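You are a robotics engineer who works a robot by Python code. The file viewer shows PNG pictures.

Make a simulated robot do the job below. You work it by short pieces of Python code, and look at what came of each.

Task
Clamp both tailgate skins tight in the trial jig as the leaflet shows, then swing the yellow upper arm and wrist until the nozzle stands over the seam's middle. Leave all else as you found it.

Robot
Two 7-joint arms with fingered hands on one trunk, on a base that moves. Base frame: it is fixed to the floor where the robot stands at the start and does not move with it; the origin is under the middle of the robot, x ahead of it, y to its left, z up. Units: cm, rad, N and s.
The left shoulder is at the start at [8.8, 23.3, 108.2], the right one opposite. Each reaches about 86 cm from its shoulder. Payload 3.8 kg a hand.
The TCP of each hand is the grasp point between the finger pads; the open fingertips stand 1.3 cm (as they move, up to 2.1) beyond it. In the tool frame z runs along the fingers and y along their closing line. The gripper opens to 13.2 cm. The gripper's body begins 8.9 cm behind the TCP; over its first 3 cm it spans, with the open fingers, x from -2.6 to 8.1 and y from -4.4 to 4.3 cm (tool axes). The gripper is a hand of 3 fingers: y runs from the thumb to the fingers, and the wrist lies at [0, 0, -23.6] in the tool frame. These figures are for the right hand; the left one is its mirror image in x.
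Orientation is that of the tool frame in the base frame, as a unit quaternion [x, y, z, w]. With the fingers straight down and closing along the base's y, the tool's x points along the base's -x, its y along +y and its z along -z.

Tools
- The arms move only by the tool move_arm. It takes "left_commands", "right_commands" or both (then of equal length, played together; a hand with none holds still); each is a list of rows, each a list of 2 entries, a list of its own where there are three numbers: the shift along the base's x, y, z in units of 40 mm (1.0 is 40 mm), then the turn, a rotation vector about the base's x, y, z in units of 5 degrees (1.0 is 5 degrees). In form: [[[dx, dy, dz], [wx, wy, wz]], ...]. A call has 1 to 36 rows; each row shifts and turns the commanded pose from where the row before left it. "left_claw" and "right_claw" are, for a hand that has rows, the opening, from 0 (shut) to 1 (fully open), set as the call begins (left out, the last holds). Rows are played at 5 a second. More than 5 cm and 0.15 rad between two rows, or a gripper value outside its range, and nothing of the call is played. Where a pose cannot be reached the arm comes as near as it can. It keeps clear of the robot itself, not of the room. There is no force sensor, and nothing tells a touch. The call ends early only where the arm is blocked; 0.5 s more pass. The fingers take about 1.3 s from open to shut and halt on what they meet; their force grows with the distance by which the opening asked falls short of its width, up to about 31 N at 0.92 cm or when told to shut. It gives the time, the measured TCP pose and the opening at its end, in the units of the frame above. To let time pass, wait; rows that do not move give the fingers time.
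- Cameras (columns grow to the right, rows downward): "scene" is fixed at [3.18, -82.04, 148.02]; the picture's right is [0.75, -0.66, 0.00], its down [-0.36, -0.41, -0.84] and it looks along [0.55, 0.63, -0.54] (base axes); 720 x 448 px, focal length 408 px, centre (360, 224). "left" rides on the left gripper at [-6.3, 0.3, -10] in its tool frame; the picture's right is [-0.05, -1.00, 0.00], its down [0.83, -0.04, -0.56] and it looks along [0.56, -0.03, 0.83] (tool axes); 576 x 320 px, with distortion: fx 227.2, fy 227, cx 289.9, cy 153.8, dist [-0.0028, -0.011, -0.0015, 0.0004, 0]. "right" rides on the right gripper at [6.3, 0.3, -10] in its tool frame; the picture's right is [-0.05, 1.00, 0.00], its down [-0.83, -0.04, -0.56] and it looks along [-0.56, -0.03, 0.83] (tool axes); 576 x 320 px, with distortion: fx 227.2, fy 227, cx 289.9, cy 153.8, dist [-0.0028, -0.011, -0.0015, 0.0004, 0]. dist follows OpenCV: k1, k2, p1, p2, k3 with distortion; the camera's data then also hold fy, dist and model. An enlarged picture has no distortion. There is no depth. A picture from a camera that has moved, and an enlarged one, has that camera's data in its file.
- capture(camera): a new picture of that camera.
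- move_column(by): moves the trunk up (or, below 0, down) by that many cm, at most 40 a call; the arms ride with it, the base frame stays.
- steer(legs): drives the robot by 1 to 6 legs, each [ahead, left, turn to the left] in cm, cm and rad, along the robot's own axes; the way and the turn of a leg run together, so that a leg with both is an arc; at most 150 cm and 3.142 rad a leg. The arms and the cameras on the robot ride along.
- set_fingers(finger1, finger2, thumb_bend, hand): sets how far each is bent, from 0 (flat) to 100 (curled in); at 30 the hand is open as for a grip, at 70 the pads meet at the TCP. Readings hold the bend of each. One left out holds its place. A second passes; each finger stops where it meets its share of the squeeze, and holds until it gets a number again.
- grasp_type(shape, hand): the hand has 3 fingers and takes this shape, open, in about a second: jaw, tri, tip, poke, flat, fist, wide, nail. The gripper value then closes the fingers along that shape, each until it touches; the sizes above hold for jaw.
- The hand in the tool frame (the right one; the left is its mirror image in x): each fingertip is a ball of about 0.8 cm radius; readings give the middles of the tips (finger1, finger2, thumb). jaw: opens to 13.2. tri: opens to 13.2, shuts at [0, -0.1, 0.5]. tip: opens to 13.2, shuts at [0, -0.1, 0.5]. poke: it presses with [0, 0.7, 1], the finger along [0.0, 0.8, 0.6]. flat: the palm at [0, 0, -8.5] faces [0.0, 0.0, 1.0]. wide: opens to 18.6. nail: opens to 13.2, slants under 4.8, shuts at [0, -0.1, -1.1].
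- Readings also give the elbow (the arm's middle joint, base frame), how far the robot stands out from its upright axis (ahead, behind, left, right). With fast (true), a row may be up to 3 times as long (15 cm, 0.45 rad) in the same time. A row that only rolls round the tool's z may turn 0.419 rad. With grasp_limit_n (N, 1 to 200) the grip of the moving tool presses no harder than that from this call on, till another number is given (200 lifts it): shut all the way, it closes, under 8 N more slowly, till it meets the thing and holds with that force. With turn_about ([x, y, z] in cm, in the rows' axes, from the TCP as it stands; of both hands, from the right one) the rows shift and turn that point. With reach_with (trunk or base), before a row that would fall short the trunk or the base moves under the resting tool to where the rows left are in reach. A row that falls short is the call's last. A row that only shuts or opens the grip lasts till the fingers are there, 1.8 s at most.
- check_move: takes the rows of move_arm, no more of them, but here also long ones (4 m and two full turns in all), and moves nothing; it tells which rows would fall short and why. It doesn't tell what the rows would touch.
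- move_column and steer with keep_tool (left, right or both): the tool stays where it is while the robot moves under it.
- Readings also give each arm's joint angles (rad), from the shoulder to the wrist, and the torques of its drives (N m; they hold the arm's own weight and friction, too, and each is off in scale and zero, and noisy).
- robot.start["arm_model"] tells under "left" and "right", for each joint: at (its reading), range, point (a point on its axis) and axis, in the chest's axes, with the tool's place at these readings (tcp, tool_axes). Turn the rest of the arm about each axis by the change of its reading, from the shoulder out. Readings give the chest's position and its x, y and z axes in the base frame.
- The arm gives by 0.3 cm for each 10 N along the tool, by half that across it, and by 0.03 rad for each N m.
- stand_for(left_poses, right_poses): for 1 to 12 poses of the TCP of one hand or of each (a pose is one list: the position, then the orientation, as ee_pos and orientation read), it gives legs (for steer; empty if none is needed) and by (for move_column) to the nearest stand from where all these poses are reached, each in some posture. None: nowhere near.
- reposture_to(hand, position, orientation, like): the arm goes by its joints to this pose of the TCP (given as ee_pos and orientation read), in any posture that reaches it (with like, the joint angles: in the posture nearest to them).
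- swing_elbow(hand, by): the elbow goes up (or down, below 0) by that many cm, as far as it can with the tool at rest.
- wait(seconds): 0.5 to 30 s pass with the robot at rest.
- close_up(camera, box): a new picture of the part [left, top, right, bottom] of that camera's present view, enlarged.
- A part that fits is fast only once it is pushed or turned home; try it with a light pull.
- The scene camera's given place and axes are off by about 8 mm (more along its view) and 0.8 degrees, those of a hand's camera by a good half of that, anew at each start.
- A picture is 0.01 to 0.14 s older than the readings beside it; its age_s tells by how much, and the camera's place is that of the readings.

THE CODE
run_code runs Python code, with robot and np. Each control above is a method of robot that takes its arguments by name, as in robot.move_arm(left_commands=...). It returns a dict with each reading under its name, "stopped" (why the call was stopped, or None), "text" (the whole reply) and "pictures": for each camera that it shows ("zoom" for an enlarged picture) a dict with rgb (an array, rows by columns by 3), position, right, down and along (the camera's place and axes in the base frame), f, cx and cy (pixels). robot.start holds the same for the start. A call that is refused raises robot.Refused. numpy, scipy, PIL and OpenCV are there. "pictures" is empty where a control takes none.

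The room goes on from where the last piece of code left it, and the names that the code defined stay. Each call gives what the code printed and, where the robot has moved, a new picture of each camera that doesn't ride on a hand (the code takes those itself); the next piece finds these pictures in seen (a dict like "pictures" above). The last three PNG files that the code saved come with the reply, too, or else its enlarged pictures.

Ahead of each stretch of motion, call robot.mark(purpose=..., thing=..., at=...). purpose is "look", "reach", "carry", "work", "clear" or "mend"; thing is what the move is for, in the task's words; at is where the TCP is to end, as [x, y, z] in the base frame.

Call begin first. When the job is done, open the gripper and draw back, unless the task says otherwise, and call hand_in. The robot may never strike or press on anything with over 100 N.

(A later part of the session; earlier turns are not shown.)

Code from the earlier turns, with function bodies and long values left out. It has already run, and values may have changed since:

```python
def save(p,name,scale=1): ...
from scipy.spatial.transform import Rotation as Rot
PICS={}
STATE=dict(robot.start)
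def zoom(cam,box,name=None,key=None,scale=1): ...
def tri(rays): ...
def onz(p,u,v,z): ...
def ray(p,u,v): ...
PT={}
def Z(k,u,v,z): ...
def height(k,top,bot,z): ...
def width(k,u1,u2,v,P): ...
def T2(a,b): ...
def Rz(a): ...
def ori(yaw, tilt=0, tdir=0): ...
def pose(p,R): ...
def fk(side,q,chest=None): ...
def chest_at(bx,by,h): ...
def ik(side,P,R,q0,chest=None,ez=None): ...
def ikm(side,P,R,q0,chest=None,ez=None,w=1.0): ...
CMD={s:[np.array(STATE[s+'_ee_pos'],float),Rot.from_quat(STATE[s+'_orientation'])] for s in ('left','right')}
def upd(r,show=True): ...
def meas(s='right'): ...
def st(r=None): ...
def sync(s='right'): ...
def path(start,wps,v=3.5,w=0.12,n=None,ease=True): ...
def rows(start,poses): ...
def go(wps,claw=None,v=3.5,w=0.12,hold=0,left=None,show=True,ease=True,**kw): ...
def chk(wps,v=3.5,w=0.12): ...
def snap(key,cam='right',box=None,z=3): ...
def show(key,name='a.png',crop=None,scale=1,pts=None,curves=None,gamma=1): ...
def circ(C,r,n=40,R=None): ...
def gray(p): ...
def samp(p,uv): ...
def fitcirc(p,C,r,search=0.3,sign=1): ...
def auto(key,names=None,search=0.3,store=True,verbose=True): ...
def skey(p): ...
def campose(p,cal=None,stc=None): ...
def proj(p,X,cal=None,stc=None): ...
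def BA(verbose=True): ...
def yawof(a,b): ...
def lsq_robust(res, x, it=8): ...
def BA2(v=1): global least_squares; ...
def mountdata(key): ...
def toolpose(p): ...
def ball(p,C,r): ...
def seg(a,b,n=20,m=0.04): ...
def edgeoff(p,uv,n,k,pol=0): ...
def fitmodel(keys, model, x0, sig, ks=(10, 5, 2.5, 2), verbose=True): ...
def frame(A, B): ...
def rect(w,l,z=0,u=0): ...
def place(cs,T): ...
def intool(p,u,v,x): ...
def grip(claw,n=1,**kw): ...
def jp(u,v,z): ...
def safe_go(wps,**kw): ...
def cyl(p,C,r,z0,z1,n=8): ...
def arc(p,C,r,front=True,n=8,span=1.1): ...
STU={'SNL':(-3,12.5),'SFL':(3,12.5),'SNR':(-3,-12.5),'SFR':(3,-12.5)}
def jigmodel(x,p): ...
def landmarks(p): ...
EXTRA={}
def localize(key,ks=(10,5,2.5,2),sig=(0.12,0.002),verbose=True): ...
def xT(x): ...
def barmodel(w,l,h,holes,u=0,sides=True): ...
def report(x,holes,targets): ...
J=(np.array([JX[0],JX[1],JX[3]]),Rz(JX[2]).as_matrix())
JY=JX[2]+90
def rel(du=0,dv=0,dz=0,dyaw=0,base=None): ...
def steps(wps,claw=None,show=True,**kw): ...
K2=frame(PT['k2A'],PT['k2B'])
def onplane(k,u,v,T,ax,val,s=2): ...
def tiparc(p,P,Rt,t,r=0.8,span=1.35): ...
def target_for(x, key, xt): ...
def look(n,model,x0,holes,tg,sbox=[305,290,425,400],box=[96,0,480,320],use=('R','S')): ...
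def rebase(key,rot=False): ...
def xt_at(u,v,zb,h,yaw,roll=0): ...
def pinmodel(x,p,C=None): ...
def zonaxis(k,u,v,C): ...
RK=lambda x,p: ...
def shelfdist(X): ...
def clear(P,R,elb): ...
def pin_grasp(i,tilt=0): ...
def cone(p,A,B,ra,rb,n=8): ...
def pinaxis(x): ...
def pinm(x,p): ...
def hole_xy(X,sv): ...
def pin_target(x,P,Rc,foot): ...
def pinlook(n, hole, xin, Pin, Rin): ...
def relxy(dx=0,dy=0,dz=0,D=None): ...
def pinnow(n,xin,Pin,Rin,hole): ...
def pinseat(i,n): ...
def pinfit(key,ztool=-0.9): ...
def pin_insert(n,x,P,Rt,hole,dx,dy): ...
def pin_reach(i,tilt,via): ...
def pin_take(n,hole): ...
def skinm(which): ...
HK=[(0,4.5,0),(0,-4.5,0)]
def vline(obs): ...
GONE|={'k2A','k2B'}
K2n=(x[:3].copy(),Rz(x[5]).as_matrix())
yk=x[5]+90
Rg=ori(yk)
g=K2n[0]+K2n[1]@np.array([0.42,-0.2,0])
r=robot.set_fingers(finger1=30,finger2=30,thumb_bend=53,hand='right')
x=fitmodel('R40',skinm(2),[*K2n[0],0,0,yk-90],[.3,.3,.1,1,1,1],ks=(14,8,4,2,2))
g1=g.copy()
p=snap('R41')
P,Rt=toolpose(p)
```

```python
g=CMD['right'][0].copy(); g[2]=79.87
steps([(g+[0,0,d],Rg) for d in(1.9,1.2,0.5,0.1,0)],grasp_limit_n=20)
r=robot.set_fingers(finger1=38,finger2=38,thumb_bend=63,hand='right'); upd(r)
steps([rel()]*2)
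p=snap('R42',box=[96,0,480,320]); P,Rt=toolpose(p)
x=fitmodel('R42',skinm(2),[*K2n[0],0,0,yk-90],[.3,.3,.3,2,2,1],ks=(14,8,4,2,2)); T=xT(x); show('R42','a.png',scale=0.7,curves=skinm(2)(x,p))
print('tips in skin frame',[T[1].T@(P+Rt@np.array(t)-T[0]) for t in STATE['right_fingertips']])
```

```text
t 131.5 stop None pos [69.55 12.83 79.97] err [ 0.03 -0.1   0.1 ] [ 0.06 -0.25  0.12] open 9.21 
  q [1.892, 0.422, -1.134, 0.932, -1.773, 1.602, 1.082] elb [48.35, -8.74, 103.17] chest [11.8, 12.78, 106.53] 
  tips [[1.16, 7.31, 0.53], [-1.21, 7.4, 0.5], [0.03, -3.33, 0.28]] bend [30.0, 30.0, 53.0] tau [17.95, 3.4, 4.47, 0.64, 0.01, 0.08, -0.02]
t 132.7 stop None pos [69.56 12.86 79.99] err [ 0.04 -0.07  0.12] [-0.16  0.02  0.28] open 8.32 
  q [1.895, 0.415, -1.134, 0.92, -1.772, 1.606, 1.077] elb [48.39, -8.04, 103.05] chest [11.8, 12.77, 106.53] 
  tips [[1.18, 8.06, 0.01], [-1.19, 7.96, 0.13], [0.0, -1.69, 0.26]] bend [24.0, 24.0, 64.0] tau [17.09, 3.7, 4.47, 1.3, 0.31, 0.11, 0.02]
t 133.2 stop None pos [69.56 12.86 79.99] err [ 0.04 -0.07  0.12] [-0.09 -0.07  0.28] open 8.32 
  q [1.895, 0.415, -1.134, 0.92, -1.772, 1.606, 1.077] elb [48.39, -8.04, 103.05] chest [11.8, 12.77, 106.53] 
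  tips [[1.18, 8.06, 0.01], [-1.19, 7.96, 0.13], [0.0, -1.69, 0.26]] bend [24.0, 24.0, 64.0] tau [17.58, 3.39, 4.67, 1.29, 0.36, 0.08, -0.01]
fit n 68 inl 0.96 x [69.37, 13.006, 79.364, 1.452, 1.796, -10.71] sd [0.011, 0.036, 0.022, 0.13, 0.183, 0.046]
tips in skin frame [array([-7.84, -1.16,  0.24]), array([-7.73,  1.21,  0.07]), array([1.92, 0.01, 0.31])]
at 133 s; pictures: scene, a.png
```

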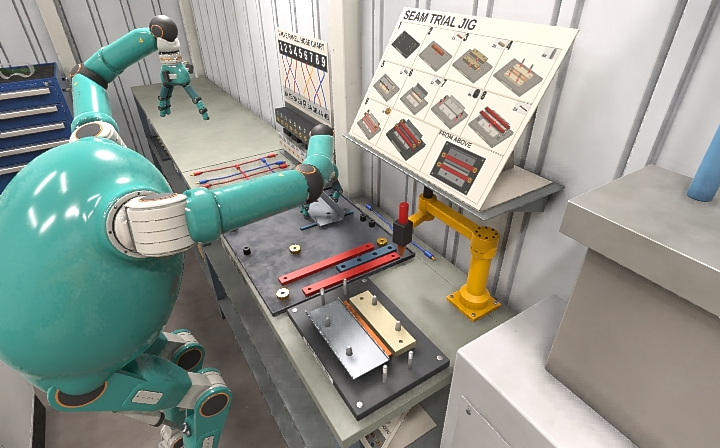

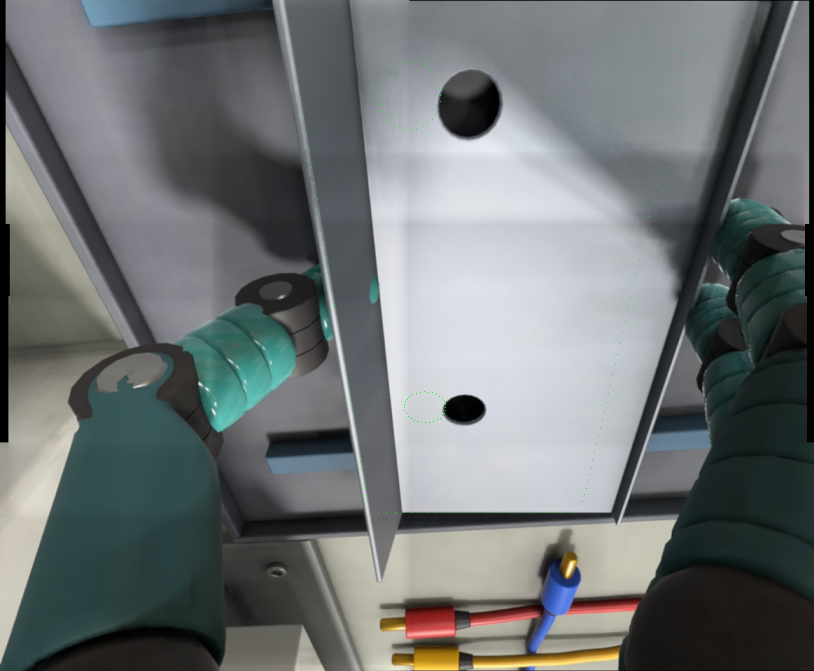

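```python
def fitskin(key,which,guessB,guessA):
    p=PICS[key]; best=None
    A=onz(p,*guessA[:2],guessA[2]); B=onz(p,*guessB[:2],guessB[2])
    return fitmodel(key,skinm(which),[*((A+B)/2),0,0,yawof(A,B)-90],[.3,.3,.3,3,4,1],ks=(10,6,3,2,2))
x=fitskin('R42',2,(470/.7,103/.7,79.35),(464/.7,409/.7,79.35)); T=xT(x); show('R42','a.png',scale=0.7,curves=skinm(2)(x,p))
print('tips in skin frame',[T[1].T@(P+Rt@np.array(t)-T[0]) for t in STATE['right_fingertips']])
zoom('scene',[290,195,350,232],'b.png','S42',1.5)
```

```text
fit n 167 inl 0.88 x [68.17, 13.49, 79.37, 0.7, 1.88, -10.827] sd [0.003, 0.006, 0.01, 0.056, 0.11, 0.029]
tips in skin frame [array([-6.57, -1.43,  0.27]), array([-6.47,  0.94,  0.14]), array([ 3.18, -0.24,  0.35])]
at 133 s; pictures: a.png, b.png
```

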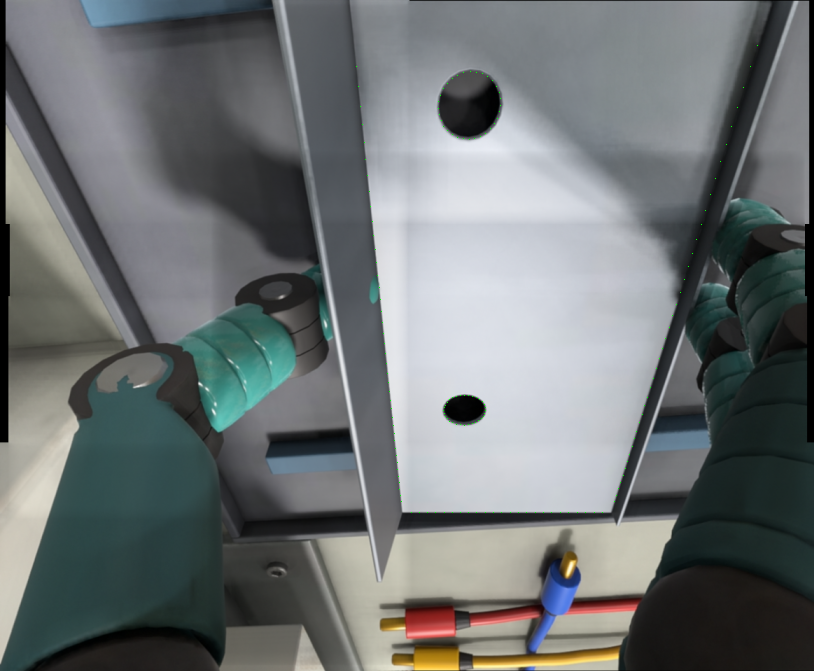

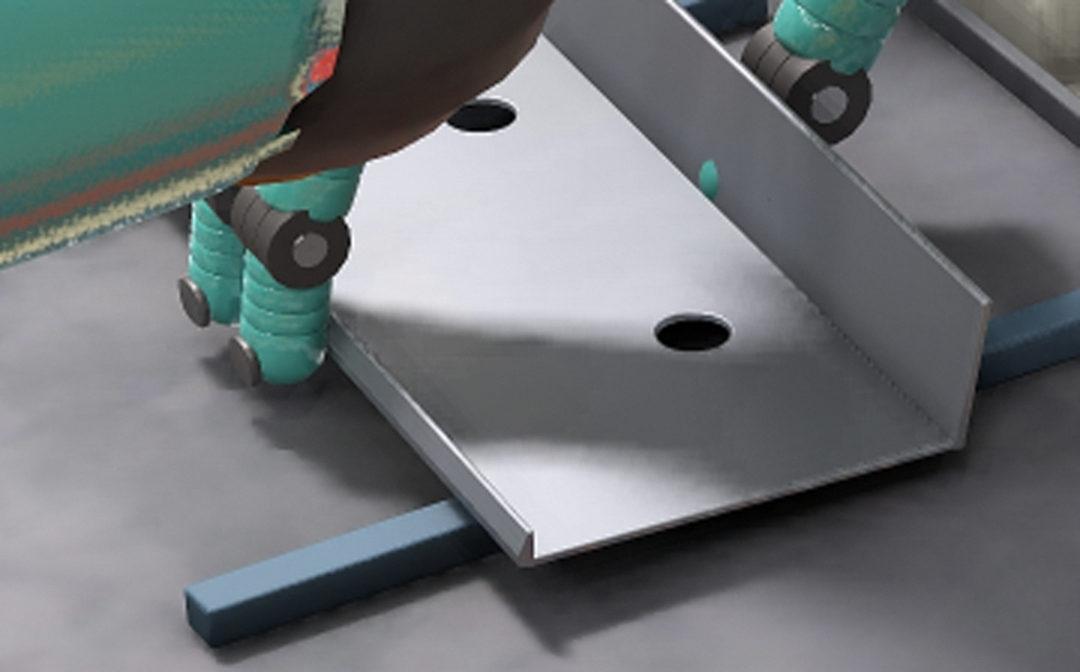

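```python
robot.mark(purpose='carry',thing='dark tailgate skin',at=jp(7,0,83.3).tolist())
steps([rel(dz=d) for d in(0.1,0.3,0.6,1.0,1.4,1.6)])
p=snap('R43',box=[96,0,480,320]); P,Rt=toolpose(p)
x=fitmodel('R43',skinm(2),x+[0,0,1.55,0,0,0],[.3,.3,.3,2,3,1],ks=(14,8,4,2,2)); T=xT(x); show('R43','a.png',scale=0.6,curves=skinm(2)(x,p))
print('tips in skin frame',[T[1].T@(P+Rt@np.array(t)-T[0]) for t in STATE['right_fingertips']],P-CMD['right'][0])
```

```text
t 134.9 stop None pos [69.5  12.78 81.52] err [-0.02 -0.15  0.05] [-0.07  0.09  0.28] open 8.32 
  q [1.916, 0.428, -1.126, 0.932, -1.758, 1.632, 1.082] elb [48.35, -8.79, 103.58] chest [11.82, 12.78, 106.53] 
  tips [[1.18, 8.06, 0.01], [-1.19, 7.96, 0.13], [0.0, -1.69, 0.26]] bend [24.0, 24.0, 64.0] tau [19.63, 3.83, 5.3, 0.81, 0.12, 0.12, -0.04]
fit n 163 inl 0.79 x [68.008, 13.304, 80.853, 0.397, 1.658, -10.84] sd [0.003, 0.005, 0.01, 0.06, 0.121, 0.03]
tips in skin frame [array([-6.57, -1.42,  0.33]), array([-6.47,  0.95,  0.2 ]), array([ 3.18, -0.24,  0.38])] [-0.08 -0.15 -0.08]
at 135 s; pictures: scene, a.png
```

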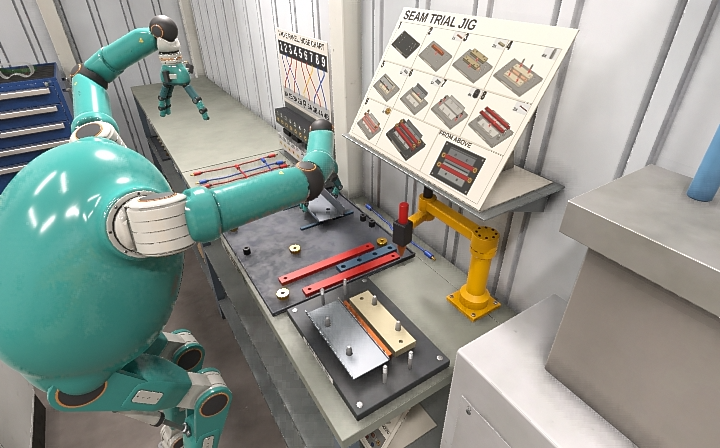

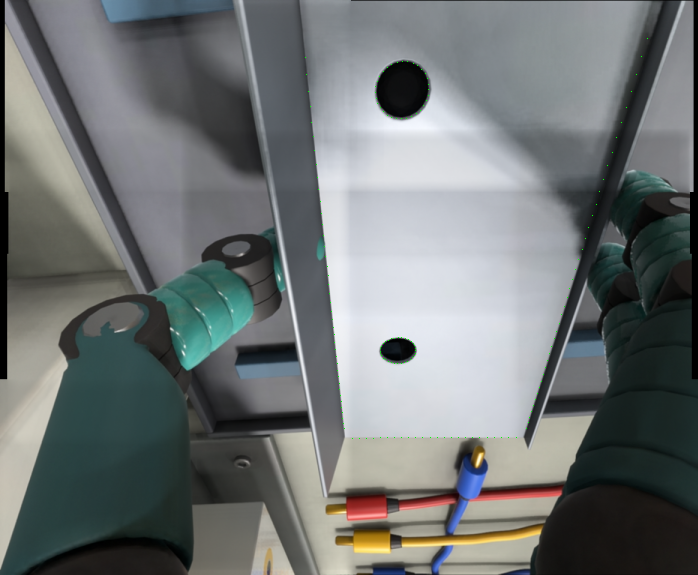

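```python
xt=xt_at(6.08,0.07,84.12,0.12,JY-90,2.5)
PICS['R43']['cmd']=[toolpose(PICS['R43'])[0],CMD['right'][1]]
pt,Rt_=target_for(x,'R43',xt); p0,R0_=CMD['right']
wps=[(p0+[-3,0,1.6],R0_),([58,7,85.3],R0_),([52,-6,87.3],R0_),([50.5,-28,87.2],Rt_),(pt+[0.1,1.0,1.4],Rt_),(pt,Rt_)]
print(pt,[clear(p,R,[40,-30,105]) for p,R in path(CMD['right'],wps,v=2.8)])
r=safe_go(wps,hold=2,v=2.8)
x=look(44,skinm(2),xt,HK,[(6.08,4.55),(6.08,-4.43)],use='R'); P,Rt=toolpose(PICS['R44']); print(P-CMD['right'][0],[np.r_[(J[1].T@(P+Rt@np.array(t)-J[0]))[:2],(P+Rt@np.array(t))[2]] for t in STATE['right_fingertips']])
```

```text
[ 50.1  -37.23  84.76] [3.9, 4.2, 4.6, 5.1, 5.6, 5.9, 6.1, 6.2, 6.2, 5.9, 5.6, 5.5, 5.4, 5.1, 4.9, 4.6, 4.3, 4.0, 3.6, 3.3, 3.0, 2.8, 2.9, 3.2]
t 140.2 stop None pos [ 50.06 -37.34  84.72] err [-0.04 -0.11 -0.04] [ 0.27  0.07 -0.23] open 8.3 
  q [1.148, 1.932, -0.874, 1.782, -1.292, 1.321, 0.396] elb [21.59, -41.54, 115.21] chest [11.8, 12.6, 106.71] 
  tips [[1.18, 8.06, 0.01], [-1.19, 7.96, 0.13], [0.0, -1.69, 0.26]] bend [24.0, 24.0, 64.0] tau [6.94, 11.16, 6.43, -1.79, -0.04, 0.2, 0.04]
fit n 389 inl 0.81 x [0.168, -0.024, -0.026, -0.002, 0.002, 0.0] sd [0.007, 0.007, 0.013, 0.0, 0.0, 0.0]
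fit n 168 inl 0.86 x [48.755, -36.829, 84.248, -0.268, 2.223, -8.831] sd [0.003, 0.005, 0.01, 0.056, 0.11, 0.029]
  hole (0, 4.5, 0) off(u,v) [ 0.15 -0.03] z 84.2
  hole (0, -4.5, 0) off(u,v) [ 0.1  -0.05] z 84.3
[ 0.11 -0.06 -0.04] [array([-0.35, -1.37, 84.84]), array([-0.24,  1.  , 84.72]), array([ 9.4 , -0.22, 84.43])]
at 140 s; pictures: scene, a.png, b.png
```

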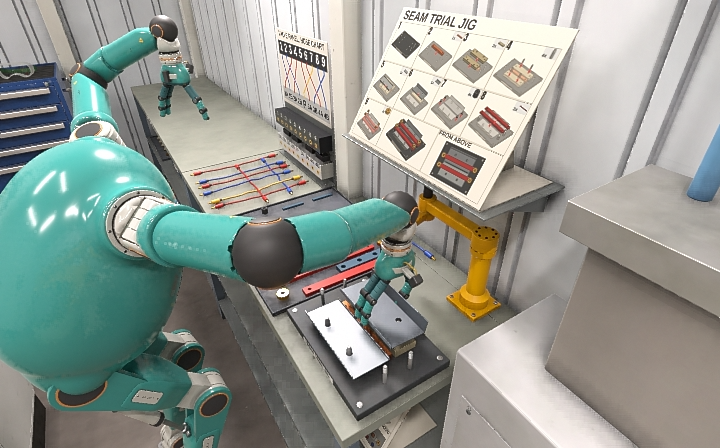

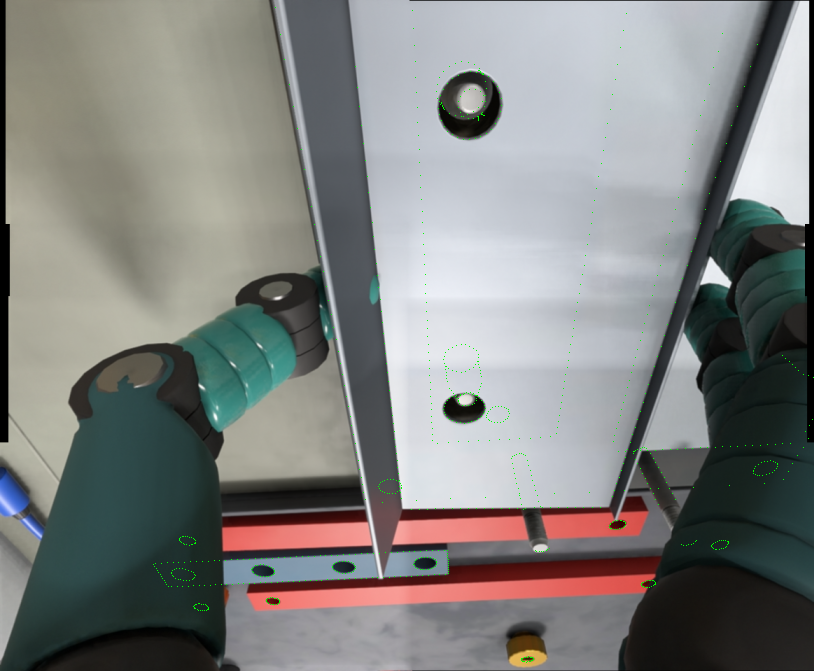

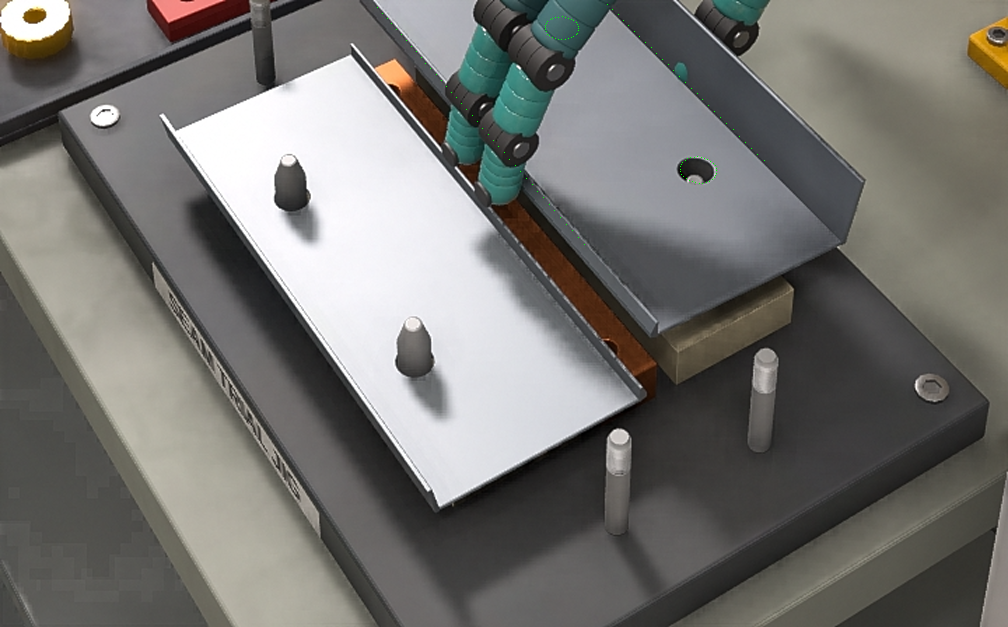

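```python
steps([rel(-0.09,0.03,d,0.25) for d in(-0.25,-0.6,-1.0,-1.4,-1.65)])
r=robot.set_fingers(finger1=23,finger2=23,thumb_bend=52,hand='right'); upd(r)
x=look(45,skinm(2),[*jp(6.08,0.07,81.74),0,0,JY-90],HK,[(6.08,4.55),(6.08,-4.43)],use='R')
```

```text
t 141.6 stop None pos [ 50.   -37.26  83.05] err [-0.02 -0.08 -0.06] [ 0.1  -0.08  0.01] open 8.3 
  q [1.124, 1.92, -0.89, 1.792, -1.309, 1.279, 0.396] elb [21.78, -41.61, 114.83] chest [11.8, 12.59, 106.71] 
  tips [[1.18, 8.06, 0.01], [-1.19, 7.96, 0.13], [0.0, -1.69, 0.26]] bend [24.0, 24.0, 64.0] tau [6.52, 11.22, 6.12, -1.41, 0.0, 0.06, 0.05]
t 142.8 stop None pos [ 49.95 -37.22  83.1 ] err [-0.07 -0.04 -0.01] [0.21 0.32 0.  ] open 10.22 
  q [1.126, 1.918, -0.888, 1.789, -1.307, 1.286, 0.394] elb [21.78, -41.61, 114.83] chest [11.77, 12.62, 106.71] 
  tips [[1.17, 8.17, 0.25], [-1.2, 8.13, 0.21], [-0.02, -3.47, 0.2]] bend [22.0, 22.0, 45.0] tau [6.38, 10.72, 5.58, -1.91, -0.04, -0.2, -0.05]
fit n 381 inl 0.72 x [-0.048, 0.039, 0.073, -0.007, -0.0, -0.004] sd [0.008, 0.008, 0.011, 0.0, 0.0, 0.0]
fit n 145 inl 0.89 x [48.557, -36.831, 81.976, -0.166, 0.021, -8.856] sd [0.003, 0.005, 0.012, 0.066, 0.129, 0.033]
  hole (0, 4.5, 0) off(u,v) [-0.05 -0.06] z 81.96
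  hole (0, -4.5, 0) off(u,v) [-0.09 -0.08] z 81.99
at 143 s; pictures: scene, a.png, b.png
```

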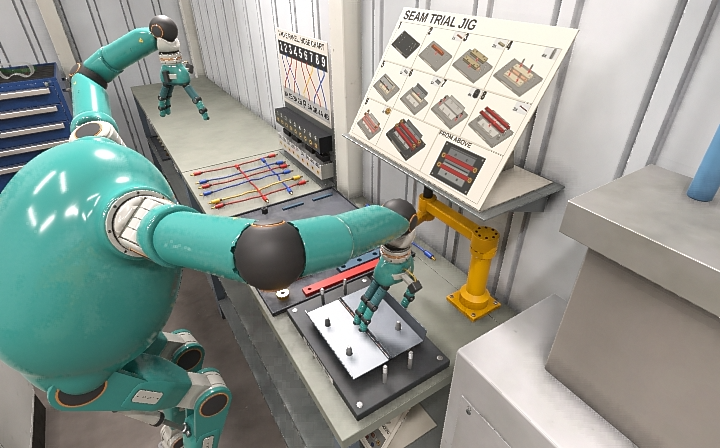

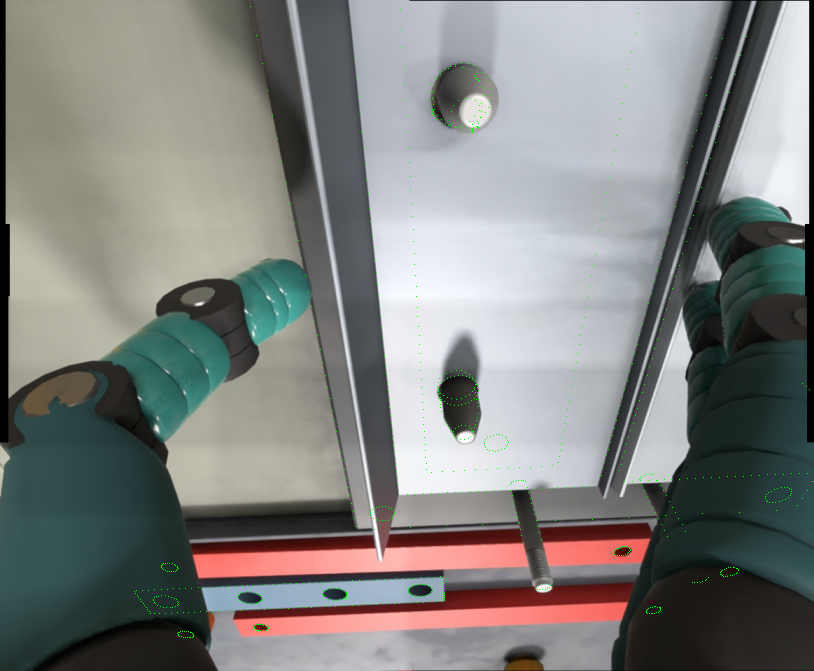

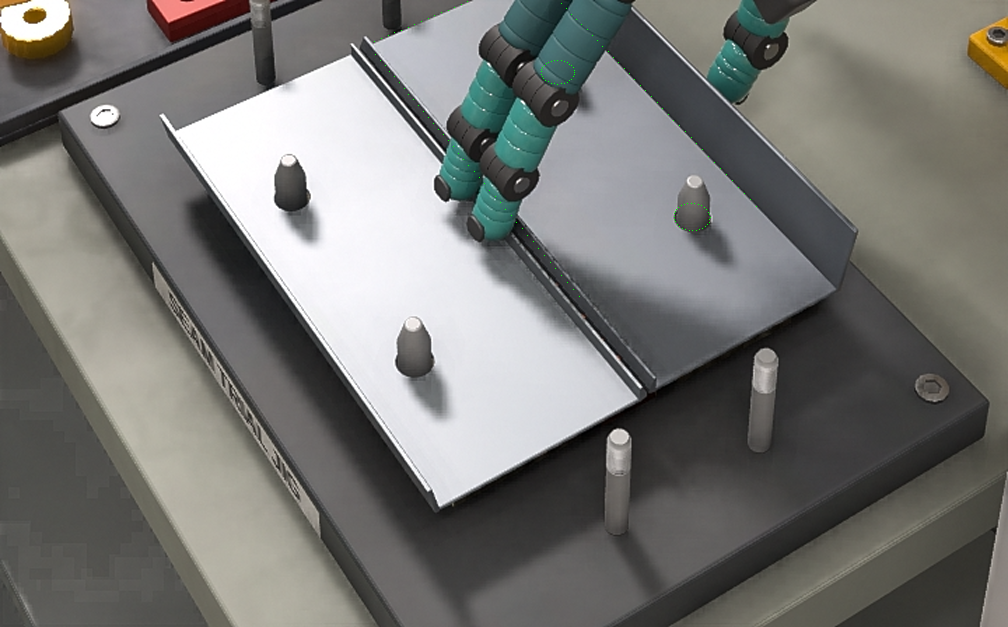

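```python
EXTRA.pop('b1'); 
print(T2(('S0',916,700),('R0',355,316)))
show('R1','a.png',crop=(300,200,700,650),scale=2)
zoom('scene',[420,290,570,384],'b.png','S_cab',1.5)
for n in('sp1','sp2','sp3','sp4','nut1','nut2','nut3','nut4','noz','col','red'): print(n,PT[n])
```

```text
(array([ 43.15, -58.69,  94.32]), [0.21, 0.21])
sp1 [38.25  8.4  80.27]
sp2 [52.96 24.31 80.27]
sp3 [73.89 -0.16 80.26]
sp4 [73.72 -4.46 80.26]
nut1 [40.68 21.84 79.91]
nut2 [48.62 -0.22 79.92]
nut3 [ 69.19 -13.82  79.91]
nut4 [ 36.36 -13.69  79.92]
noz [ 62.91 -27.28  85.25]
col [ 69.53 -45.05  98.45]
red [ 62.7  -27.36 100.18]
at 143 s; pictures: a.png, b.png
```

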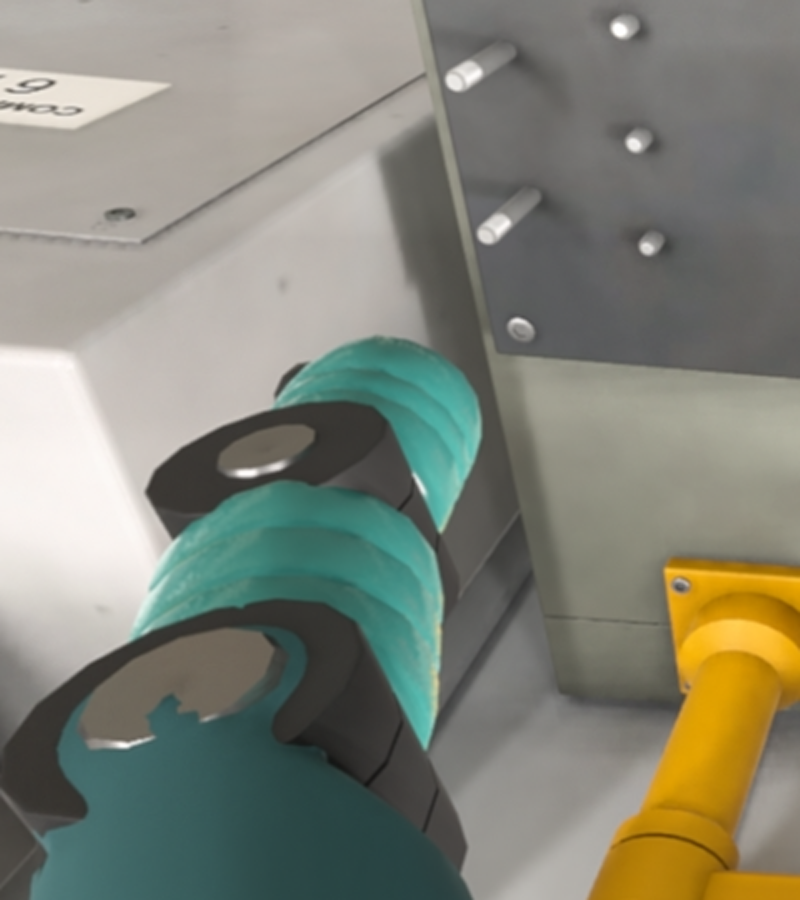

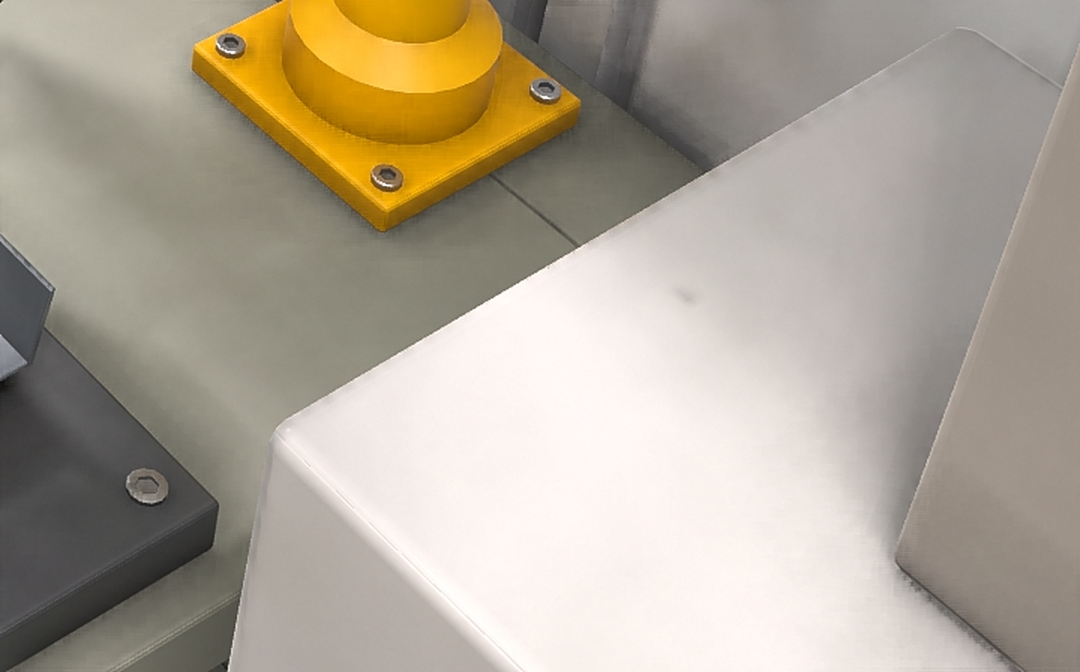

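```python
cab=tri([ray(PICS['R1'],338,376),ray(PICS['S_cab'],279/1.5,432/1.5)]); print(cab,np.linalg.norm(cab[0][:2]-jp(3,-12.5,0)[:2]))
def sp_grasp(n,yaw,z=79.62,yoff=0.24):
    R=ori(yaw); return np.array([PT[n][0],PT[n][1],z])-R.apply([0,yoff,0.47]),R
g,Rg=sp_grasp('sp4',JY-90); p0,R0_=CMD['right']
wps=[(p0+[0,0.3,2.5],R0_),([50,-29,87.3],ori(72)),([54,-10,86],ori(35)),([64,-2.5,83.4],ori(0)),(g+[-1.5,0.3,2.6],Rg),(g+[0,0,1.9],Rg),(g,Rg)]
ps=path(CMD['right'],wps,v=3.5,w=0.125); print([clear(p,R,[44,-25,104]) for p,R in ps])
t=robot.check_move(right_commands=rows(CMD['right'],ps))['text']; print(t); assert 'every row' in t
robot.mark(purpose='reach',thing='first spacer',at=g.tolist())
steps(ps[:3],show=False); steps(ps[3:]+[ps[-1]],claw=2.3/13.2,grasp_limit_n=8)
zoom('scene',[305,285,425,395],'b.png','S46',1.5)
x=fitmodel(['S46'],skinm(2),[*jp(6.08,0.07,81.8),0,0,JY-90],[.04,.04,.3,1,2,.5],ks=(5,3,2)); XK2=x.copy()
p=snap('R46',box=[96,0,480,240]); localize('R46'); P,Rt=toolpose(p); print(P-g,Rt.T@(np.array([*PT['sp4'][:2],79.62])-P)); show('R46','a.png',scale=0.7,curves=landmarks(p))
```

```text
(array([ 43.62, -58.53,  93.78]), [0.15, 0.15]) 9.789500604602582
[3.4, 3.0, 3.5, 4.2, 4.5, 4.6, 4.5, 4.1, 3.6, 3.0, 2.1, 1.3, 1.3, 1.3, 1.4, 1.4, 0.7, 1.2, 2.1]
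every row is in reach
right fingertips at the last pose, as now bent (base frame): [[73.6, 3.5, 79.9], [76.0, 3.1, 79.9], [73.1, -8.3, 79.9]]
t 147.6 stop None pos [73.63 -4.54 80.56] err [-0.05  0.15  0.47] [ 0.3 -0.6  0.4] open 2.49 
  q [1.78, 0.733, -1.04, 0.976, -1.777, 1.616, 2.314] elb [47.33, -19.46, 103.35] chest [11.61, 12.84, 106.83] 
  tips [[1.14, 1.94, 0.47], [-1.23, 1.75, 0.32], [-0.04, -2.13, 0.36]] bend [63.0, 64.0, 62.0] tau [12.16, 5.41, 2.64, 0.11, -0.59, -0.03, 0.07]
fit n 156 inl 0.77 x [48.674, -36.787, 81.774, 0.298, 1.536, -8.612] sd [0.028, 0.029, 0.042, 0.152, 0.19, 0.122]
fit n 26 inl 0.42 x [-0.089, -0.011, 0.322, 0.0, -0.0, -0.0] sd [0.036, 0.027, 0.049, 0.002, 0.002, 0.002]
[-0.06  0.24  0.7 ] [-0.08  0.    1.18]
at 148 s; pictures: scene, b.png, a.png
```

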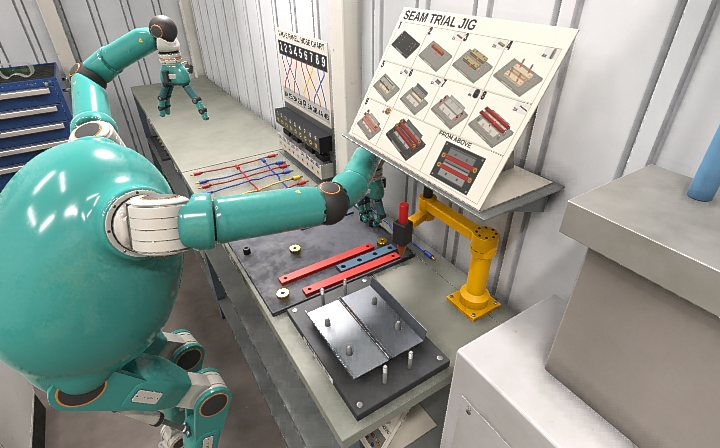

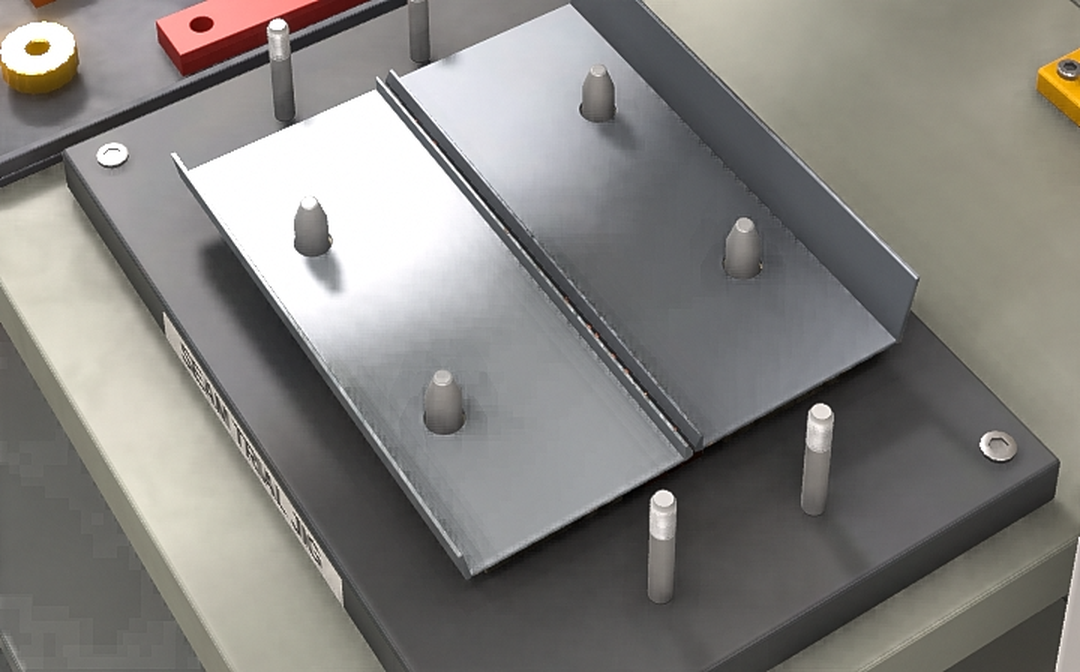

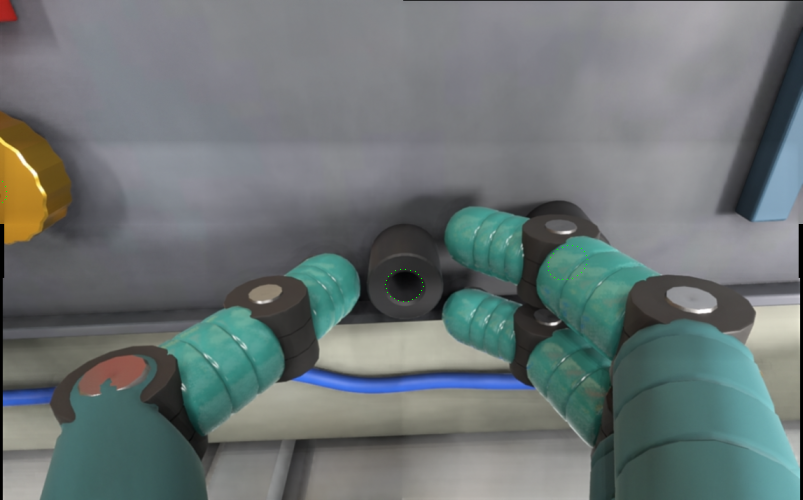

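```python
TF=(np.array([K2[0][0],K2[0][1],0]),K2[1])
def rimfar(x,p): return place([seg((x[0],-34,x[2]),(x[0],-6,x[2]),60),seg((x[1],-34,x[2]),(x[1],-6,x[2]),60)],TF)
for z0 in(78.95,79.2):
    RF=fitmodel(['R29','S_t2','S_wr','R1','R0_t1'],rimfar,[4.6,4.95,z0],[.3,.3,.3],ks=(5,3,2))
show('R29','c.png',crop=(200,0,1000,200),scale=1.4,curves=rimfar(RF,PICS['R29']))
for n in('sp3','sp4'): print(n,TF[1].T@(PT[n]-TF[0]))
def spm(x,p):
    R=Rot.from_rotvec(np.radians([x[3],x[4],0])).as_matrix(); T=np.array(x[:3]); a=R[:,2]; o,_=campose(p); B=T-1.9*a; q=R.T@(o-B); th=np.arctan2(q[1],q[0])+np.linspace(-1.2,1.2,20)
    return [circ(T,0.5,32,R),circ(T,0.97,40,R)]+cone(p,B,T,0.98,0.98,12)+[B+np.stack([0.97*np.cos(th),0.97*np.sin(th),0*th],1)@R.T]
EXTRA['rim']=lambda p:rimfar(RF,p); EXTRA['sp4']=lambda p:spm([*PT['sp4'],0,0],p); EXTRA['nut3']=lambda p:[circ(PT['nut3'],1.5,40)]
localize('R46',ks=(14,8,4,2)); P,Rt=toolpose(PICS['R46']); print(P-g,[TF[1].T@(P+Rt@np.array(t)-TF[0]) for t in STATE['right_fingertips']])
show('R46','a.png',crop=(350,230,950,560),scale=2,curves=landmarks(PICS['R46']))
zoom('scene',[345,195,405,232],'b.png','S46b',1.5)
```

```text
fit n 452 inl 0.94 x [4.968, 4.974, 78.569] sd [0.003, 0.003, 0.006]
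fit n 393 inl 0.88 x [4.511, 4.859, 79.099] sd [0.003, 0.003, 0.006]
sp3 [  2.48 -12.5   80.26]
sp4 [  2.94 -16.77  80.26]
fit n 191 inl 0.54 x [0.005, -0.016, 0.114, -0.001, 0.0, -0.0] sd [0.021, 0.021, 0.016, 0.001, 0.002, 0.001]
[0.03 0.22 0.5 ] [array([  1.79, -14.85,  80.12]), array([  4.16, -15.03,  80.29]), array([  3.  , -18.92,  80.21])]
at 148 s; pictures: c.png, a.png, b.png
```

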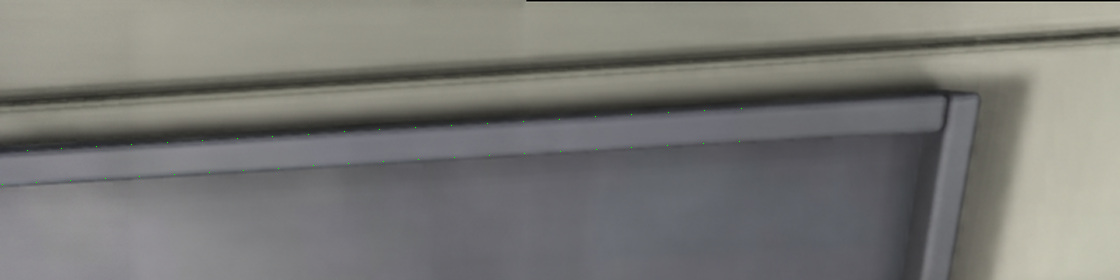

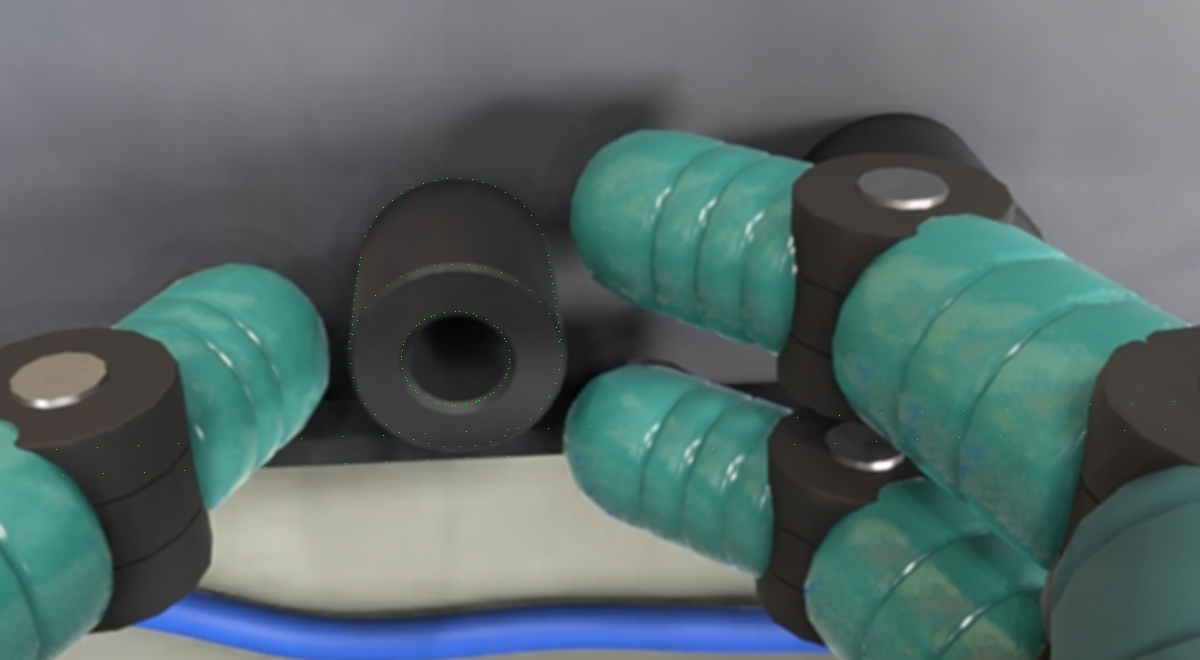

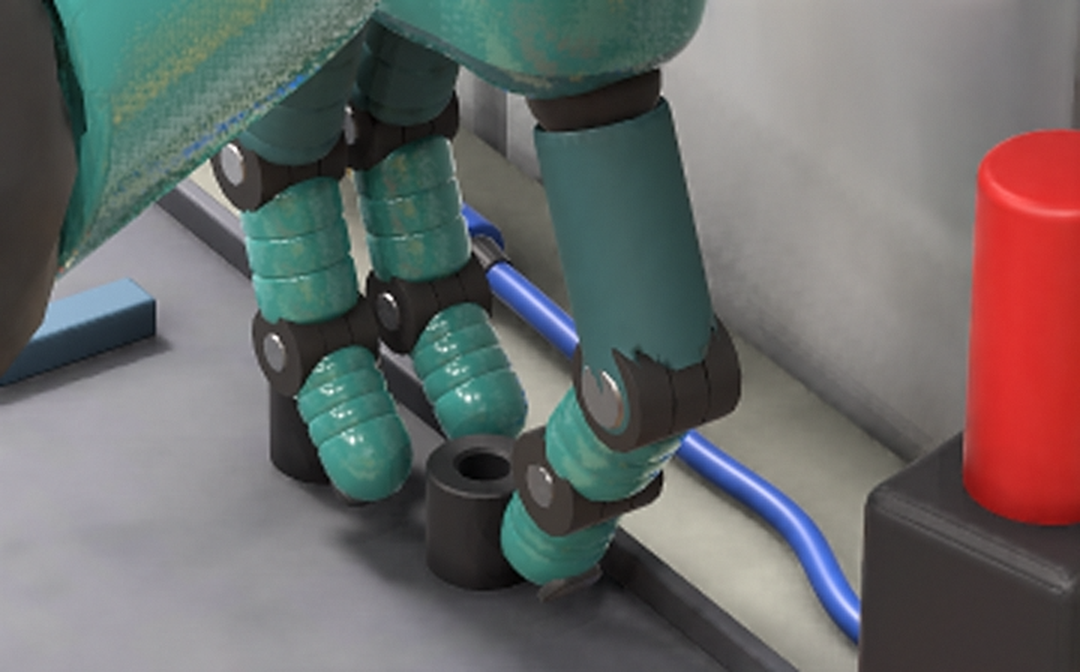

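```python
g,Rg=sp_grasp('sp4',JY-90+15,79.76); g1,R1_=sp_grasp('sp4',JY-90+7,80.35); g2,_=sp_grasp('sp4',JY-90+15,80.3); g0,R0_=sp_grasp('sp4',JY-90,80.3)
steps([(g0,R0_),(g1,R1_),(g2*0.7+g1*0.3,ori(JY-90+13)),((g+g2)/2,Rg),(g,Rg),(g,Rg)])
p=snap('R47',box=[96,0,480,240]); localize('R47',ks=(14,8,4,2)); P,Rt=toolpose(p); print(P-g,Rt.T@(np.array([*PT['sp4'][:2],79.76])-P)); show('R47','a.png',scale=0.7,curves=landmarks(p))
```

```text
t 149.2 stop None pos [73.74 -4.76 80.15] err [-0.   -0.06 -0.08] [ 0.13 -0.22 -0.15] open 2.41 
  q [1.784, 0.733, -1.056, 0.972, -1.768, 1.613, 2.059] elb [47.29, -19.36, 103.18] chest [11.7, 12.83, 106.74] 
  tips [[1.14, 1.94, 0.47], [-1.14, 1.83, 0.48], [-0.04, -2.13, 0.36]] bend [63.0, 63.0, 62.0] tau [15.93, 5.08, 4.49, 1.23, 0.07, -0.04, 0.0]
fit n 191 inl 0.51 x [0.07, -0.009, -0.055, -0.0, -0.0, 0.002] sd [0.019, 0.021, 0.012, 0.001, 0.001, 0.001]
[-0.05 -0.02  0.06] [-0.05  0.25  0.53]
at 149 s; pictures: scene, a.png
```

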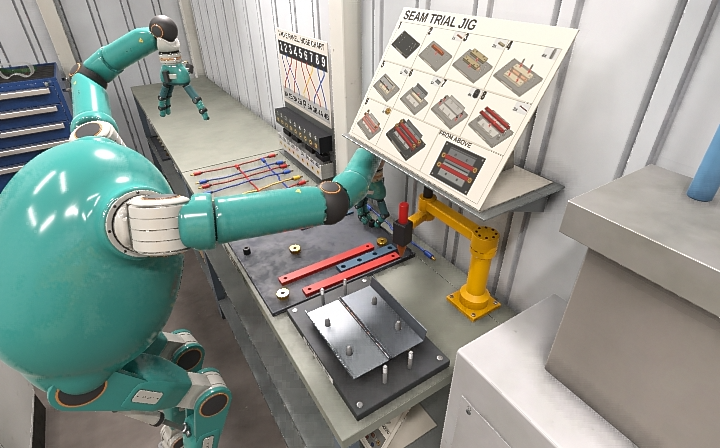

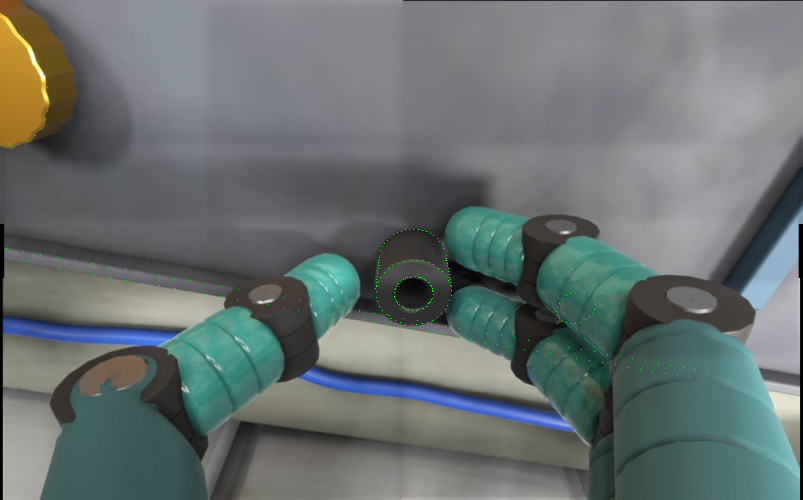

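```python
def sp_take(n,name,at,lift=1.6,limit=8):
    grip(0,n=6,grasp_limit_n=limit); GONE.add(name); EXTRA.pop(name,None)
    robot.mark(purpose='carry',thing='spacer',at=[float(a) for a in at])
    steps([rel(dz=0.2),rel(dz=0.8),rel(dz=lift)],show=False)
    p=snap(f'R{n}',box=[230,100,350,190],z=5); P,Rt=toolpose(p)
    T0=P+Rt@np.array([0,0.25,0.47-DEPTH]); f=fitcirc(p,T0,0.5,0.4,1); o,d=ray(p,*f['uv']); T=o+d*(T0[2]-o[2])/d[2]
    x=fitmodel(f'R{n}',spm,[*T,0,0],[.1,.1,.05,3,3],ks=(8,4,2,2)); show(f'R{n}','c.png',scale=0.9,curves=spm(x,p),gamma=0.6)
    print('top in tool',Rt.T@(x[:3]-P),'open',STATE['right_opening']); return x,P,Rt
DEPTH=0.47
x,P,Rt=sp_take(48,'sp4',jp(-3,-12.5,82))
```

```text
t 151.3 stop None pos [73.59 -4.77 80.13] err [-0.15 -0.07 -0.1 ] [ 0.01 -0.11 -0.27] open 1.32 
  q [1.784, 0.733, -1.058, 0.97, -1.77, 1.613, 2.059] elb [47.44, -19.12, 102.88] chest [11.71, 12.83, 106.74] 
  tips [[1.13, 1.19, 0.48], [-1.25, 1.3, 0.43], [-0.01, -1.52, 0.3]] bend [68.0, 67.0, 66.0] tau [17.45, 5.18, 4.73, 0.96, 0.02, 0.02, 0.0]
fit n 79 inl 0.57 x [73.78, -4.675, 81.977, -2.569, 0.936] sd [0.012, 0.003, 0.021, 0.228, 0.236]
top in tool [-0.04  0.19 -0.15] open 1.32
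at 152 s; pictures: scene, c.png
```

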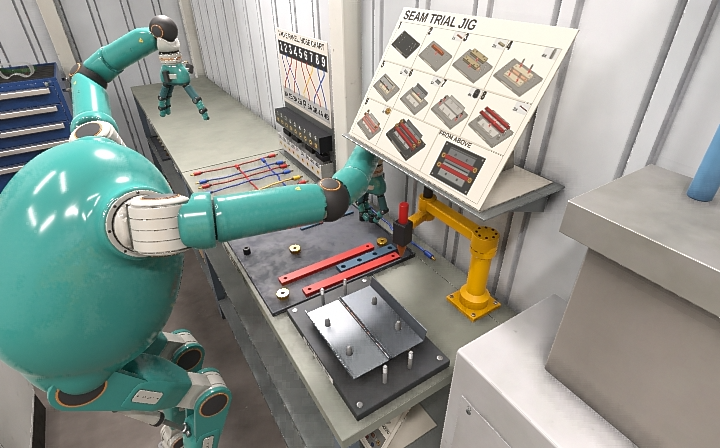

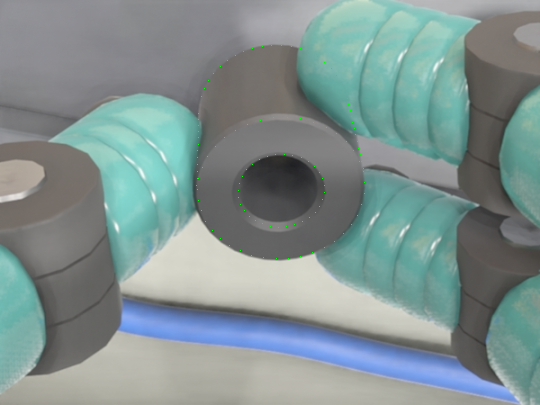

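```python
def axisof(x): return Rot.from_rotvec(np.radians([x[3],x[4],0])).as_matrix()[:,2]
def round_target(x,P,Rc,foot,h,dyaw):
    a=axisof(x); D=Rz(dyaw)*Rot.align_vectors([[0,0,1]],[a])[0]; f=np.array(x[:3])-h*a
    return np.array(foot)+D.apply(P-f),D*Rc
def roundlook(n,model,h,stud,xin,Pin,Rin,use_scene=True):
    p=snap(f'R{n}',box=[96,0,480,320]); localize(f'R{n}'); P,Rt=toolpose(p)
    D=Rt@Rin.T; T=P+D@(np.array(xin[:3])-Pin); a=D@axisof(xin); x0=[*T,np.degrees(-a[1]),np.degrees(a[0])]
    c=proj(PICS['S0'],np.array([stud[0],stud[1],min(T[2]-1.5,84.4)])); zoom('scene',[c[0]-30,c[1]-18.5,c[0]+30,c[1]+18.5],None,f'S{n}')
    x=fitmodel([f'R{n}']+([f'S{n}'] if use_scene else []),model,x0,[.1,.1,.08,2,2],ks=(6,3,2,2))
    f=x[:3]-h*axisof(x); print('foot',f,'off',f[:2]-stud[:2],'tilt',x[3:5],'tool err',P-CMD['right'][0])
    u,v=proj(p,f); sc=cyl(p,stud,0.38,80,84.3,30)+[circ([stud[0],stud[1],84.41],0.3)]; q=PICS[f'S{n}']
    show(f'R{n}','a.png',crop=(u-220,v-150,u+220,v+200),scale=1.6,curves=model(x,p)+sc,gamma=0.7); show(f'S{n}','b.png',scale=1,curves=model(x,q)+cyl(q,stud,0.38,80,84.3,30),gamma=0.7)
    return x,P,Rt
EXTRA['k2']=lambda p:skinm(2)([*jp(6.05,0.05,81.75),0,0,JY-90],p)[2:]
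EXTRA['kend']=lambda p:[seg(jp(-8.2,-9.93,81.75),jp(-0.4,-9.93,81.75),20),seg(jp(0.5,-9.9,81.75),jp(8.3,-9.9,81.75),20)]
STUD={n:jp(u,v,84.41) for n,(u,v) in STU.items()}
pt,Rt_=round_target(x,P,CMD['right'][1],[*STUD['SNR'][:2],84.7],1.9,80); p0,R0_=CMD['right']
wps=[(p0+[-3,1.2,0.3],R0_),([62,-2.5,83.2],Rz(5)*R0_),([52,-10,86.5],Rz(25)*R0_),([43,-30,88],Rz(60)*R0_),(pt+[0.6,2,0.7],Rt_),(pt,Rt_)]
print([clear(p,R,[44,-25,104]) for p,R in path(CMD['right'],wps)])
r=safe_go(wps,hold=2)
x,P,Rt=roundlook(49,spm,1.9,STUD['SNR'],x,P,Rt)
```

```text
[1.2, 1.7, 2.0, 1.7, 2.0, 2.0, 3.2, 4.8, 6.2, 7.3, 8.3, 9.2, 9.9, 10.5, 10.9, 11.1, 11.2, 11.2, 11.3, 11.5, 11.5]
t 157.0 stop None pos [ 37.87 -48.04  86.5 ] err [-0.1  -0.15  0.06] [ 0.16  0.02 -0.03] open 1.22 
  q [1.269, 2.286, -1.328, 1.756, -1.033, 1.162, -0.199] elb [13.16, -39.12, 121.77] chest [11.71, 12.83, 106.74] 
  tips [[1.13, 1.19, 0.48], [-1.25, 1.3, 0.43], [-0.01, -1.52, 0.3]] bend [67.0, 67.0, 66.0] tau [1.52, 9.82, 5.02, -2.48, -0.08, 0.13, 0.03]
fit n 677 inl 0.68 x [0.027, -0.062, -0.081, 0.001, -0.0, -0.001] sd [0.008, 0.005, 0.009, 0.0, 0.0, 0.0]
fit n 185 inl 0.6 x [37.775, -47.876, 86.546, 0.939, -0.364] sd [0.004, 0.006, 0.009, 0.207, 0.237]
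foot [ 37.79 -47.85  84.65] off [-0.  0.] tilt [ 0.94 -0.36] tool err [-0.04 -0.02 -0.05]
at 157 s; pictures: scene, a.png, b.png
```

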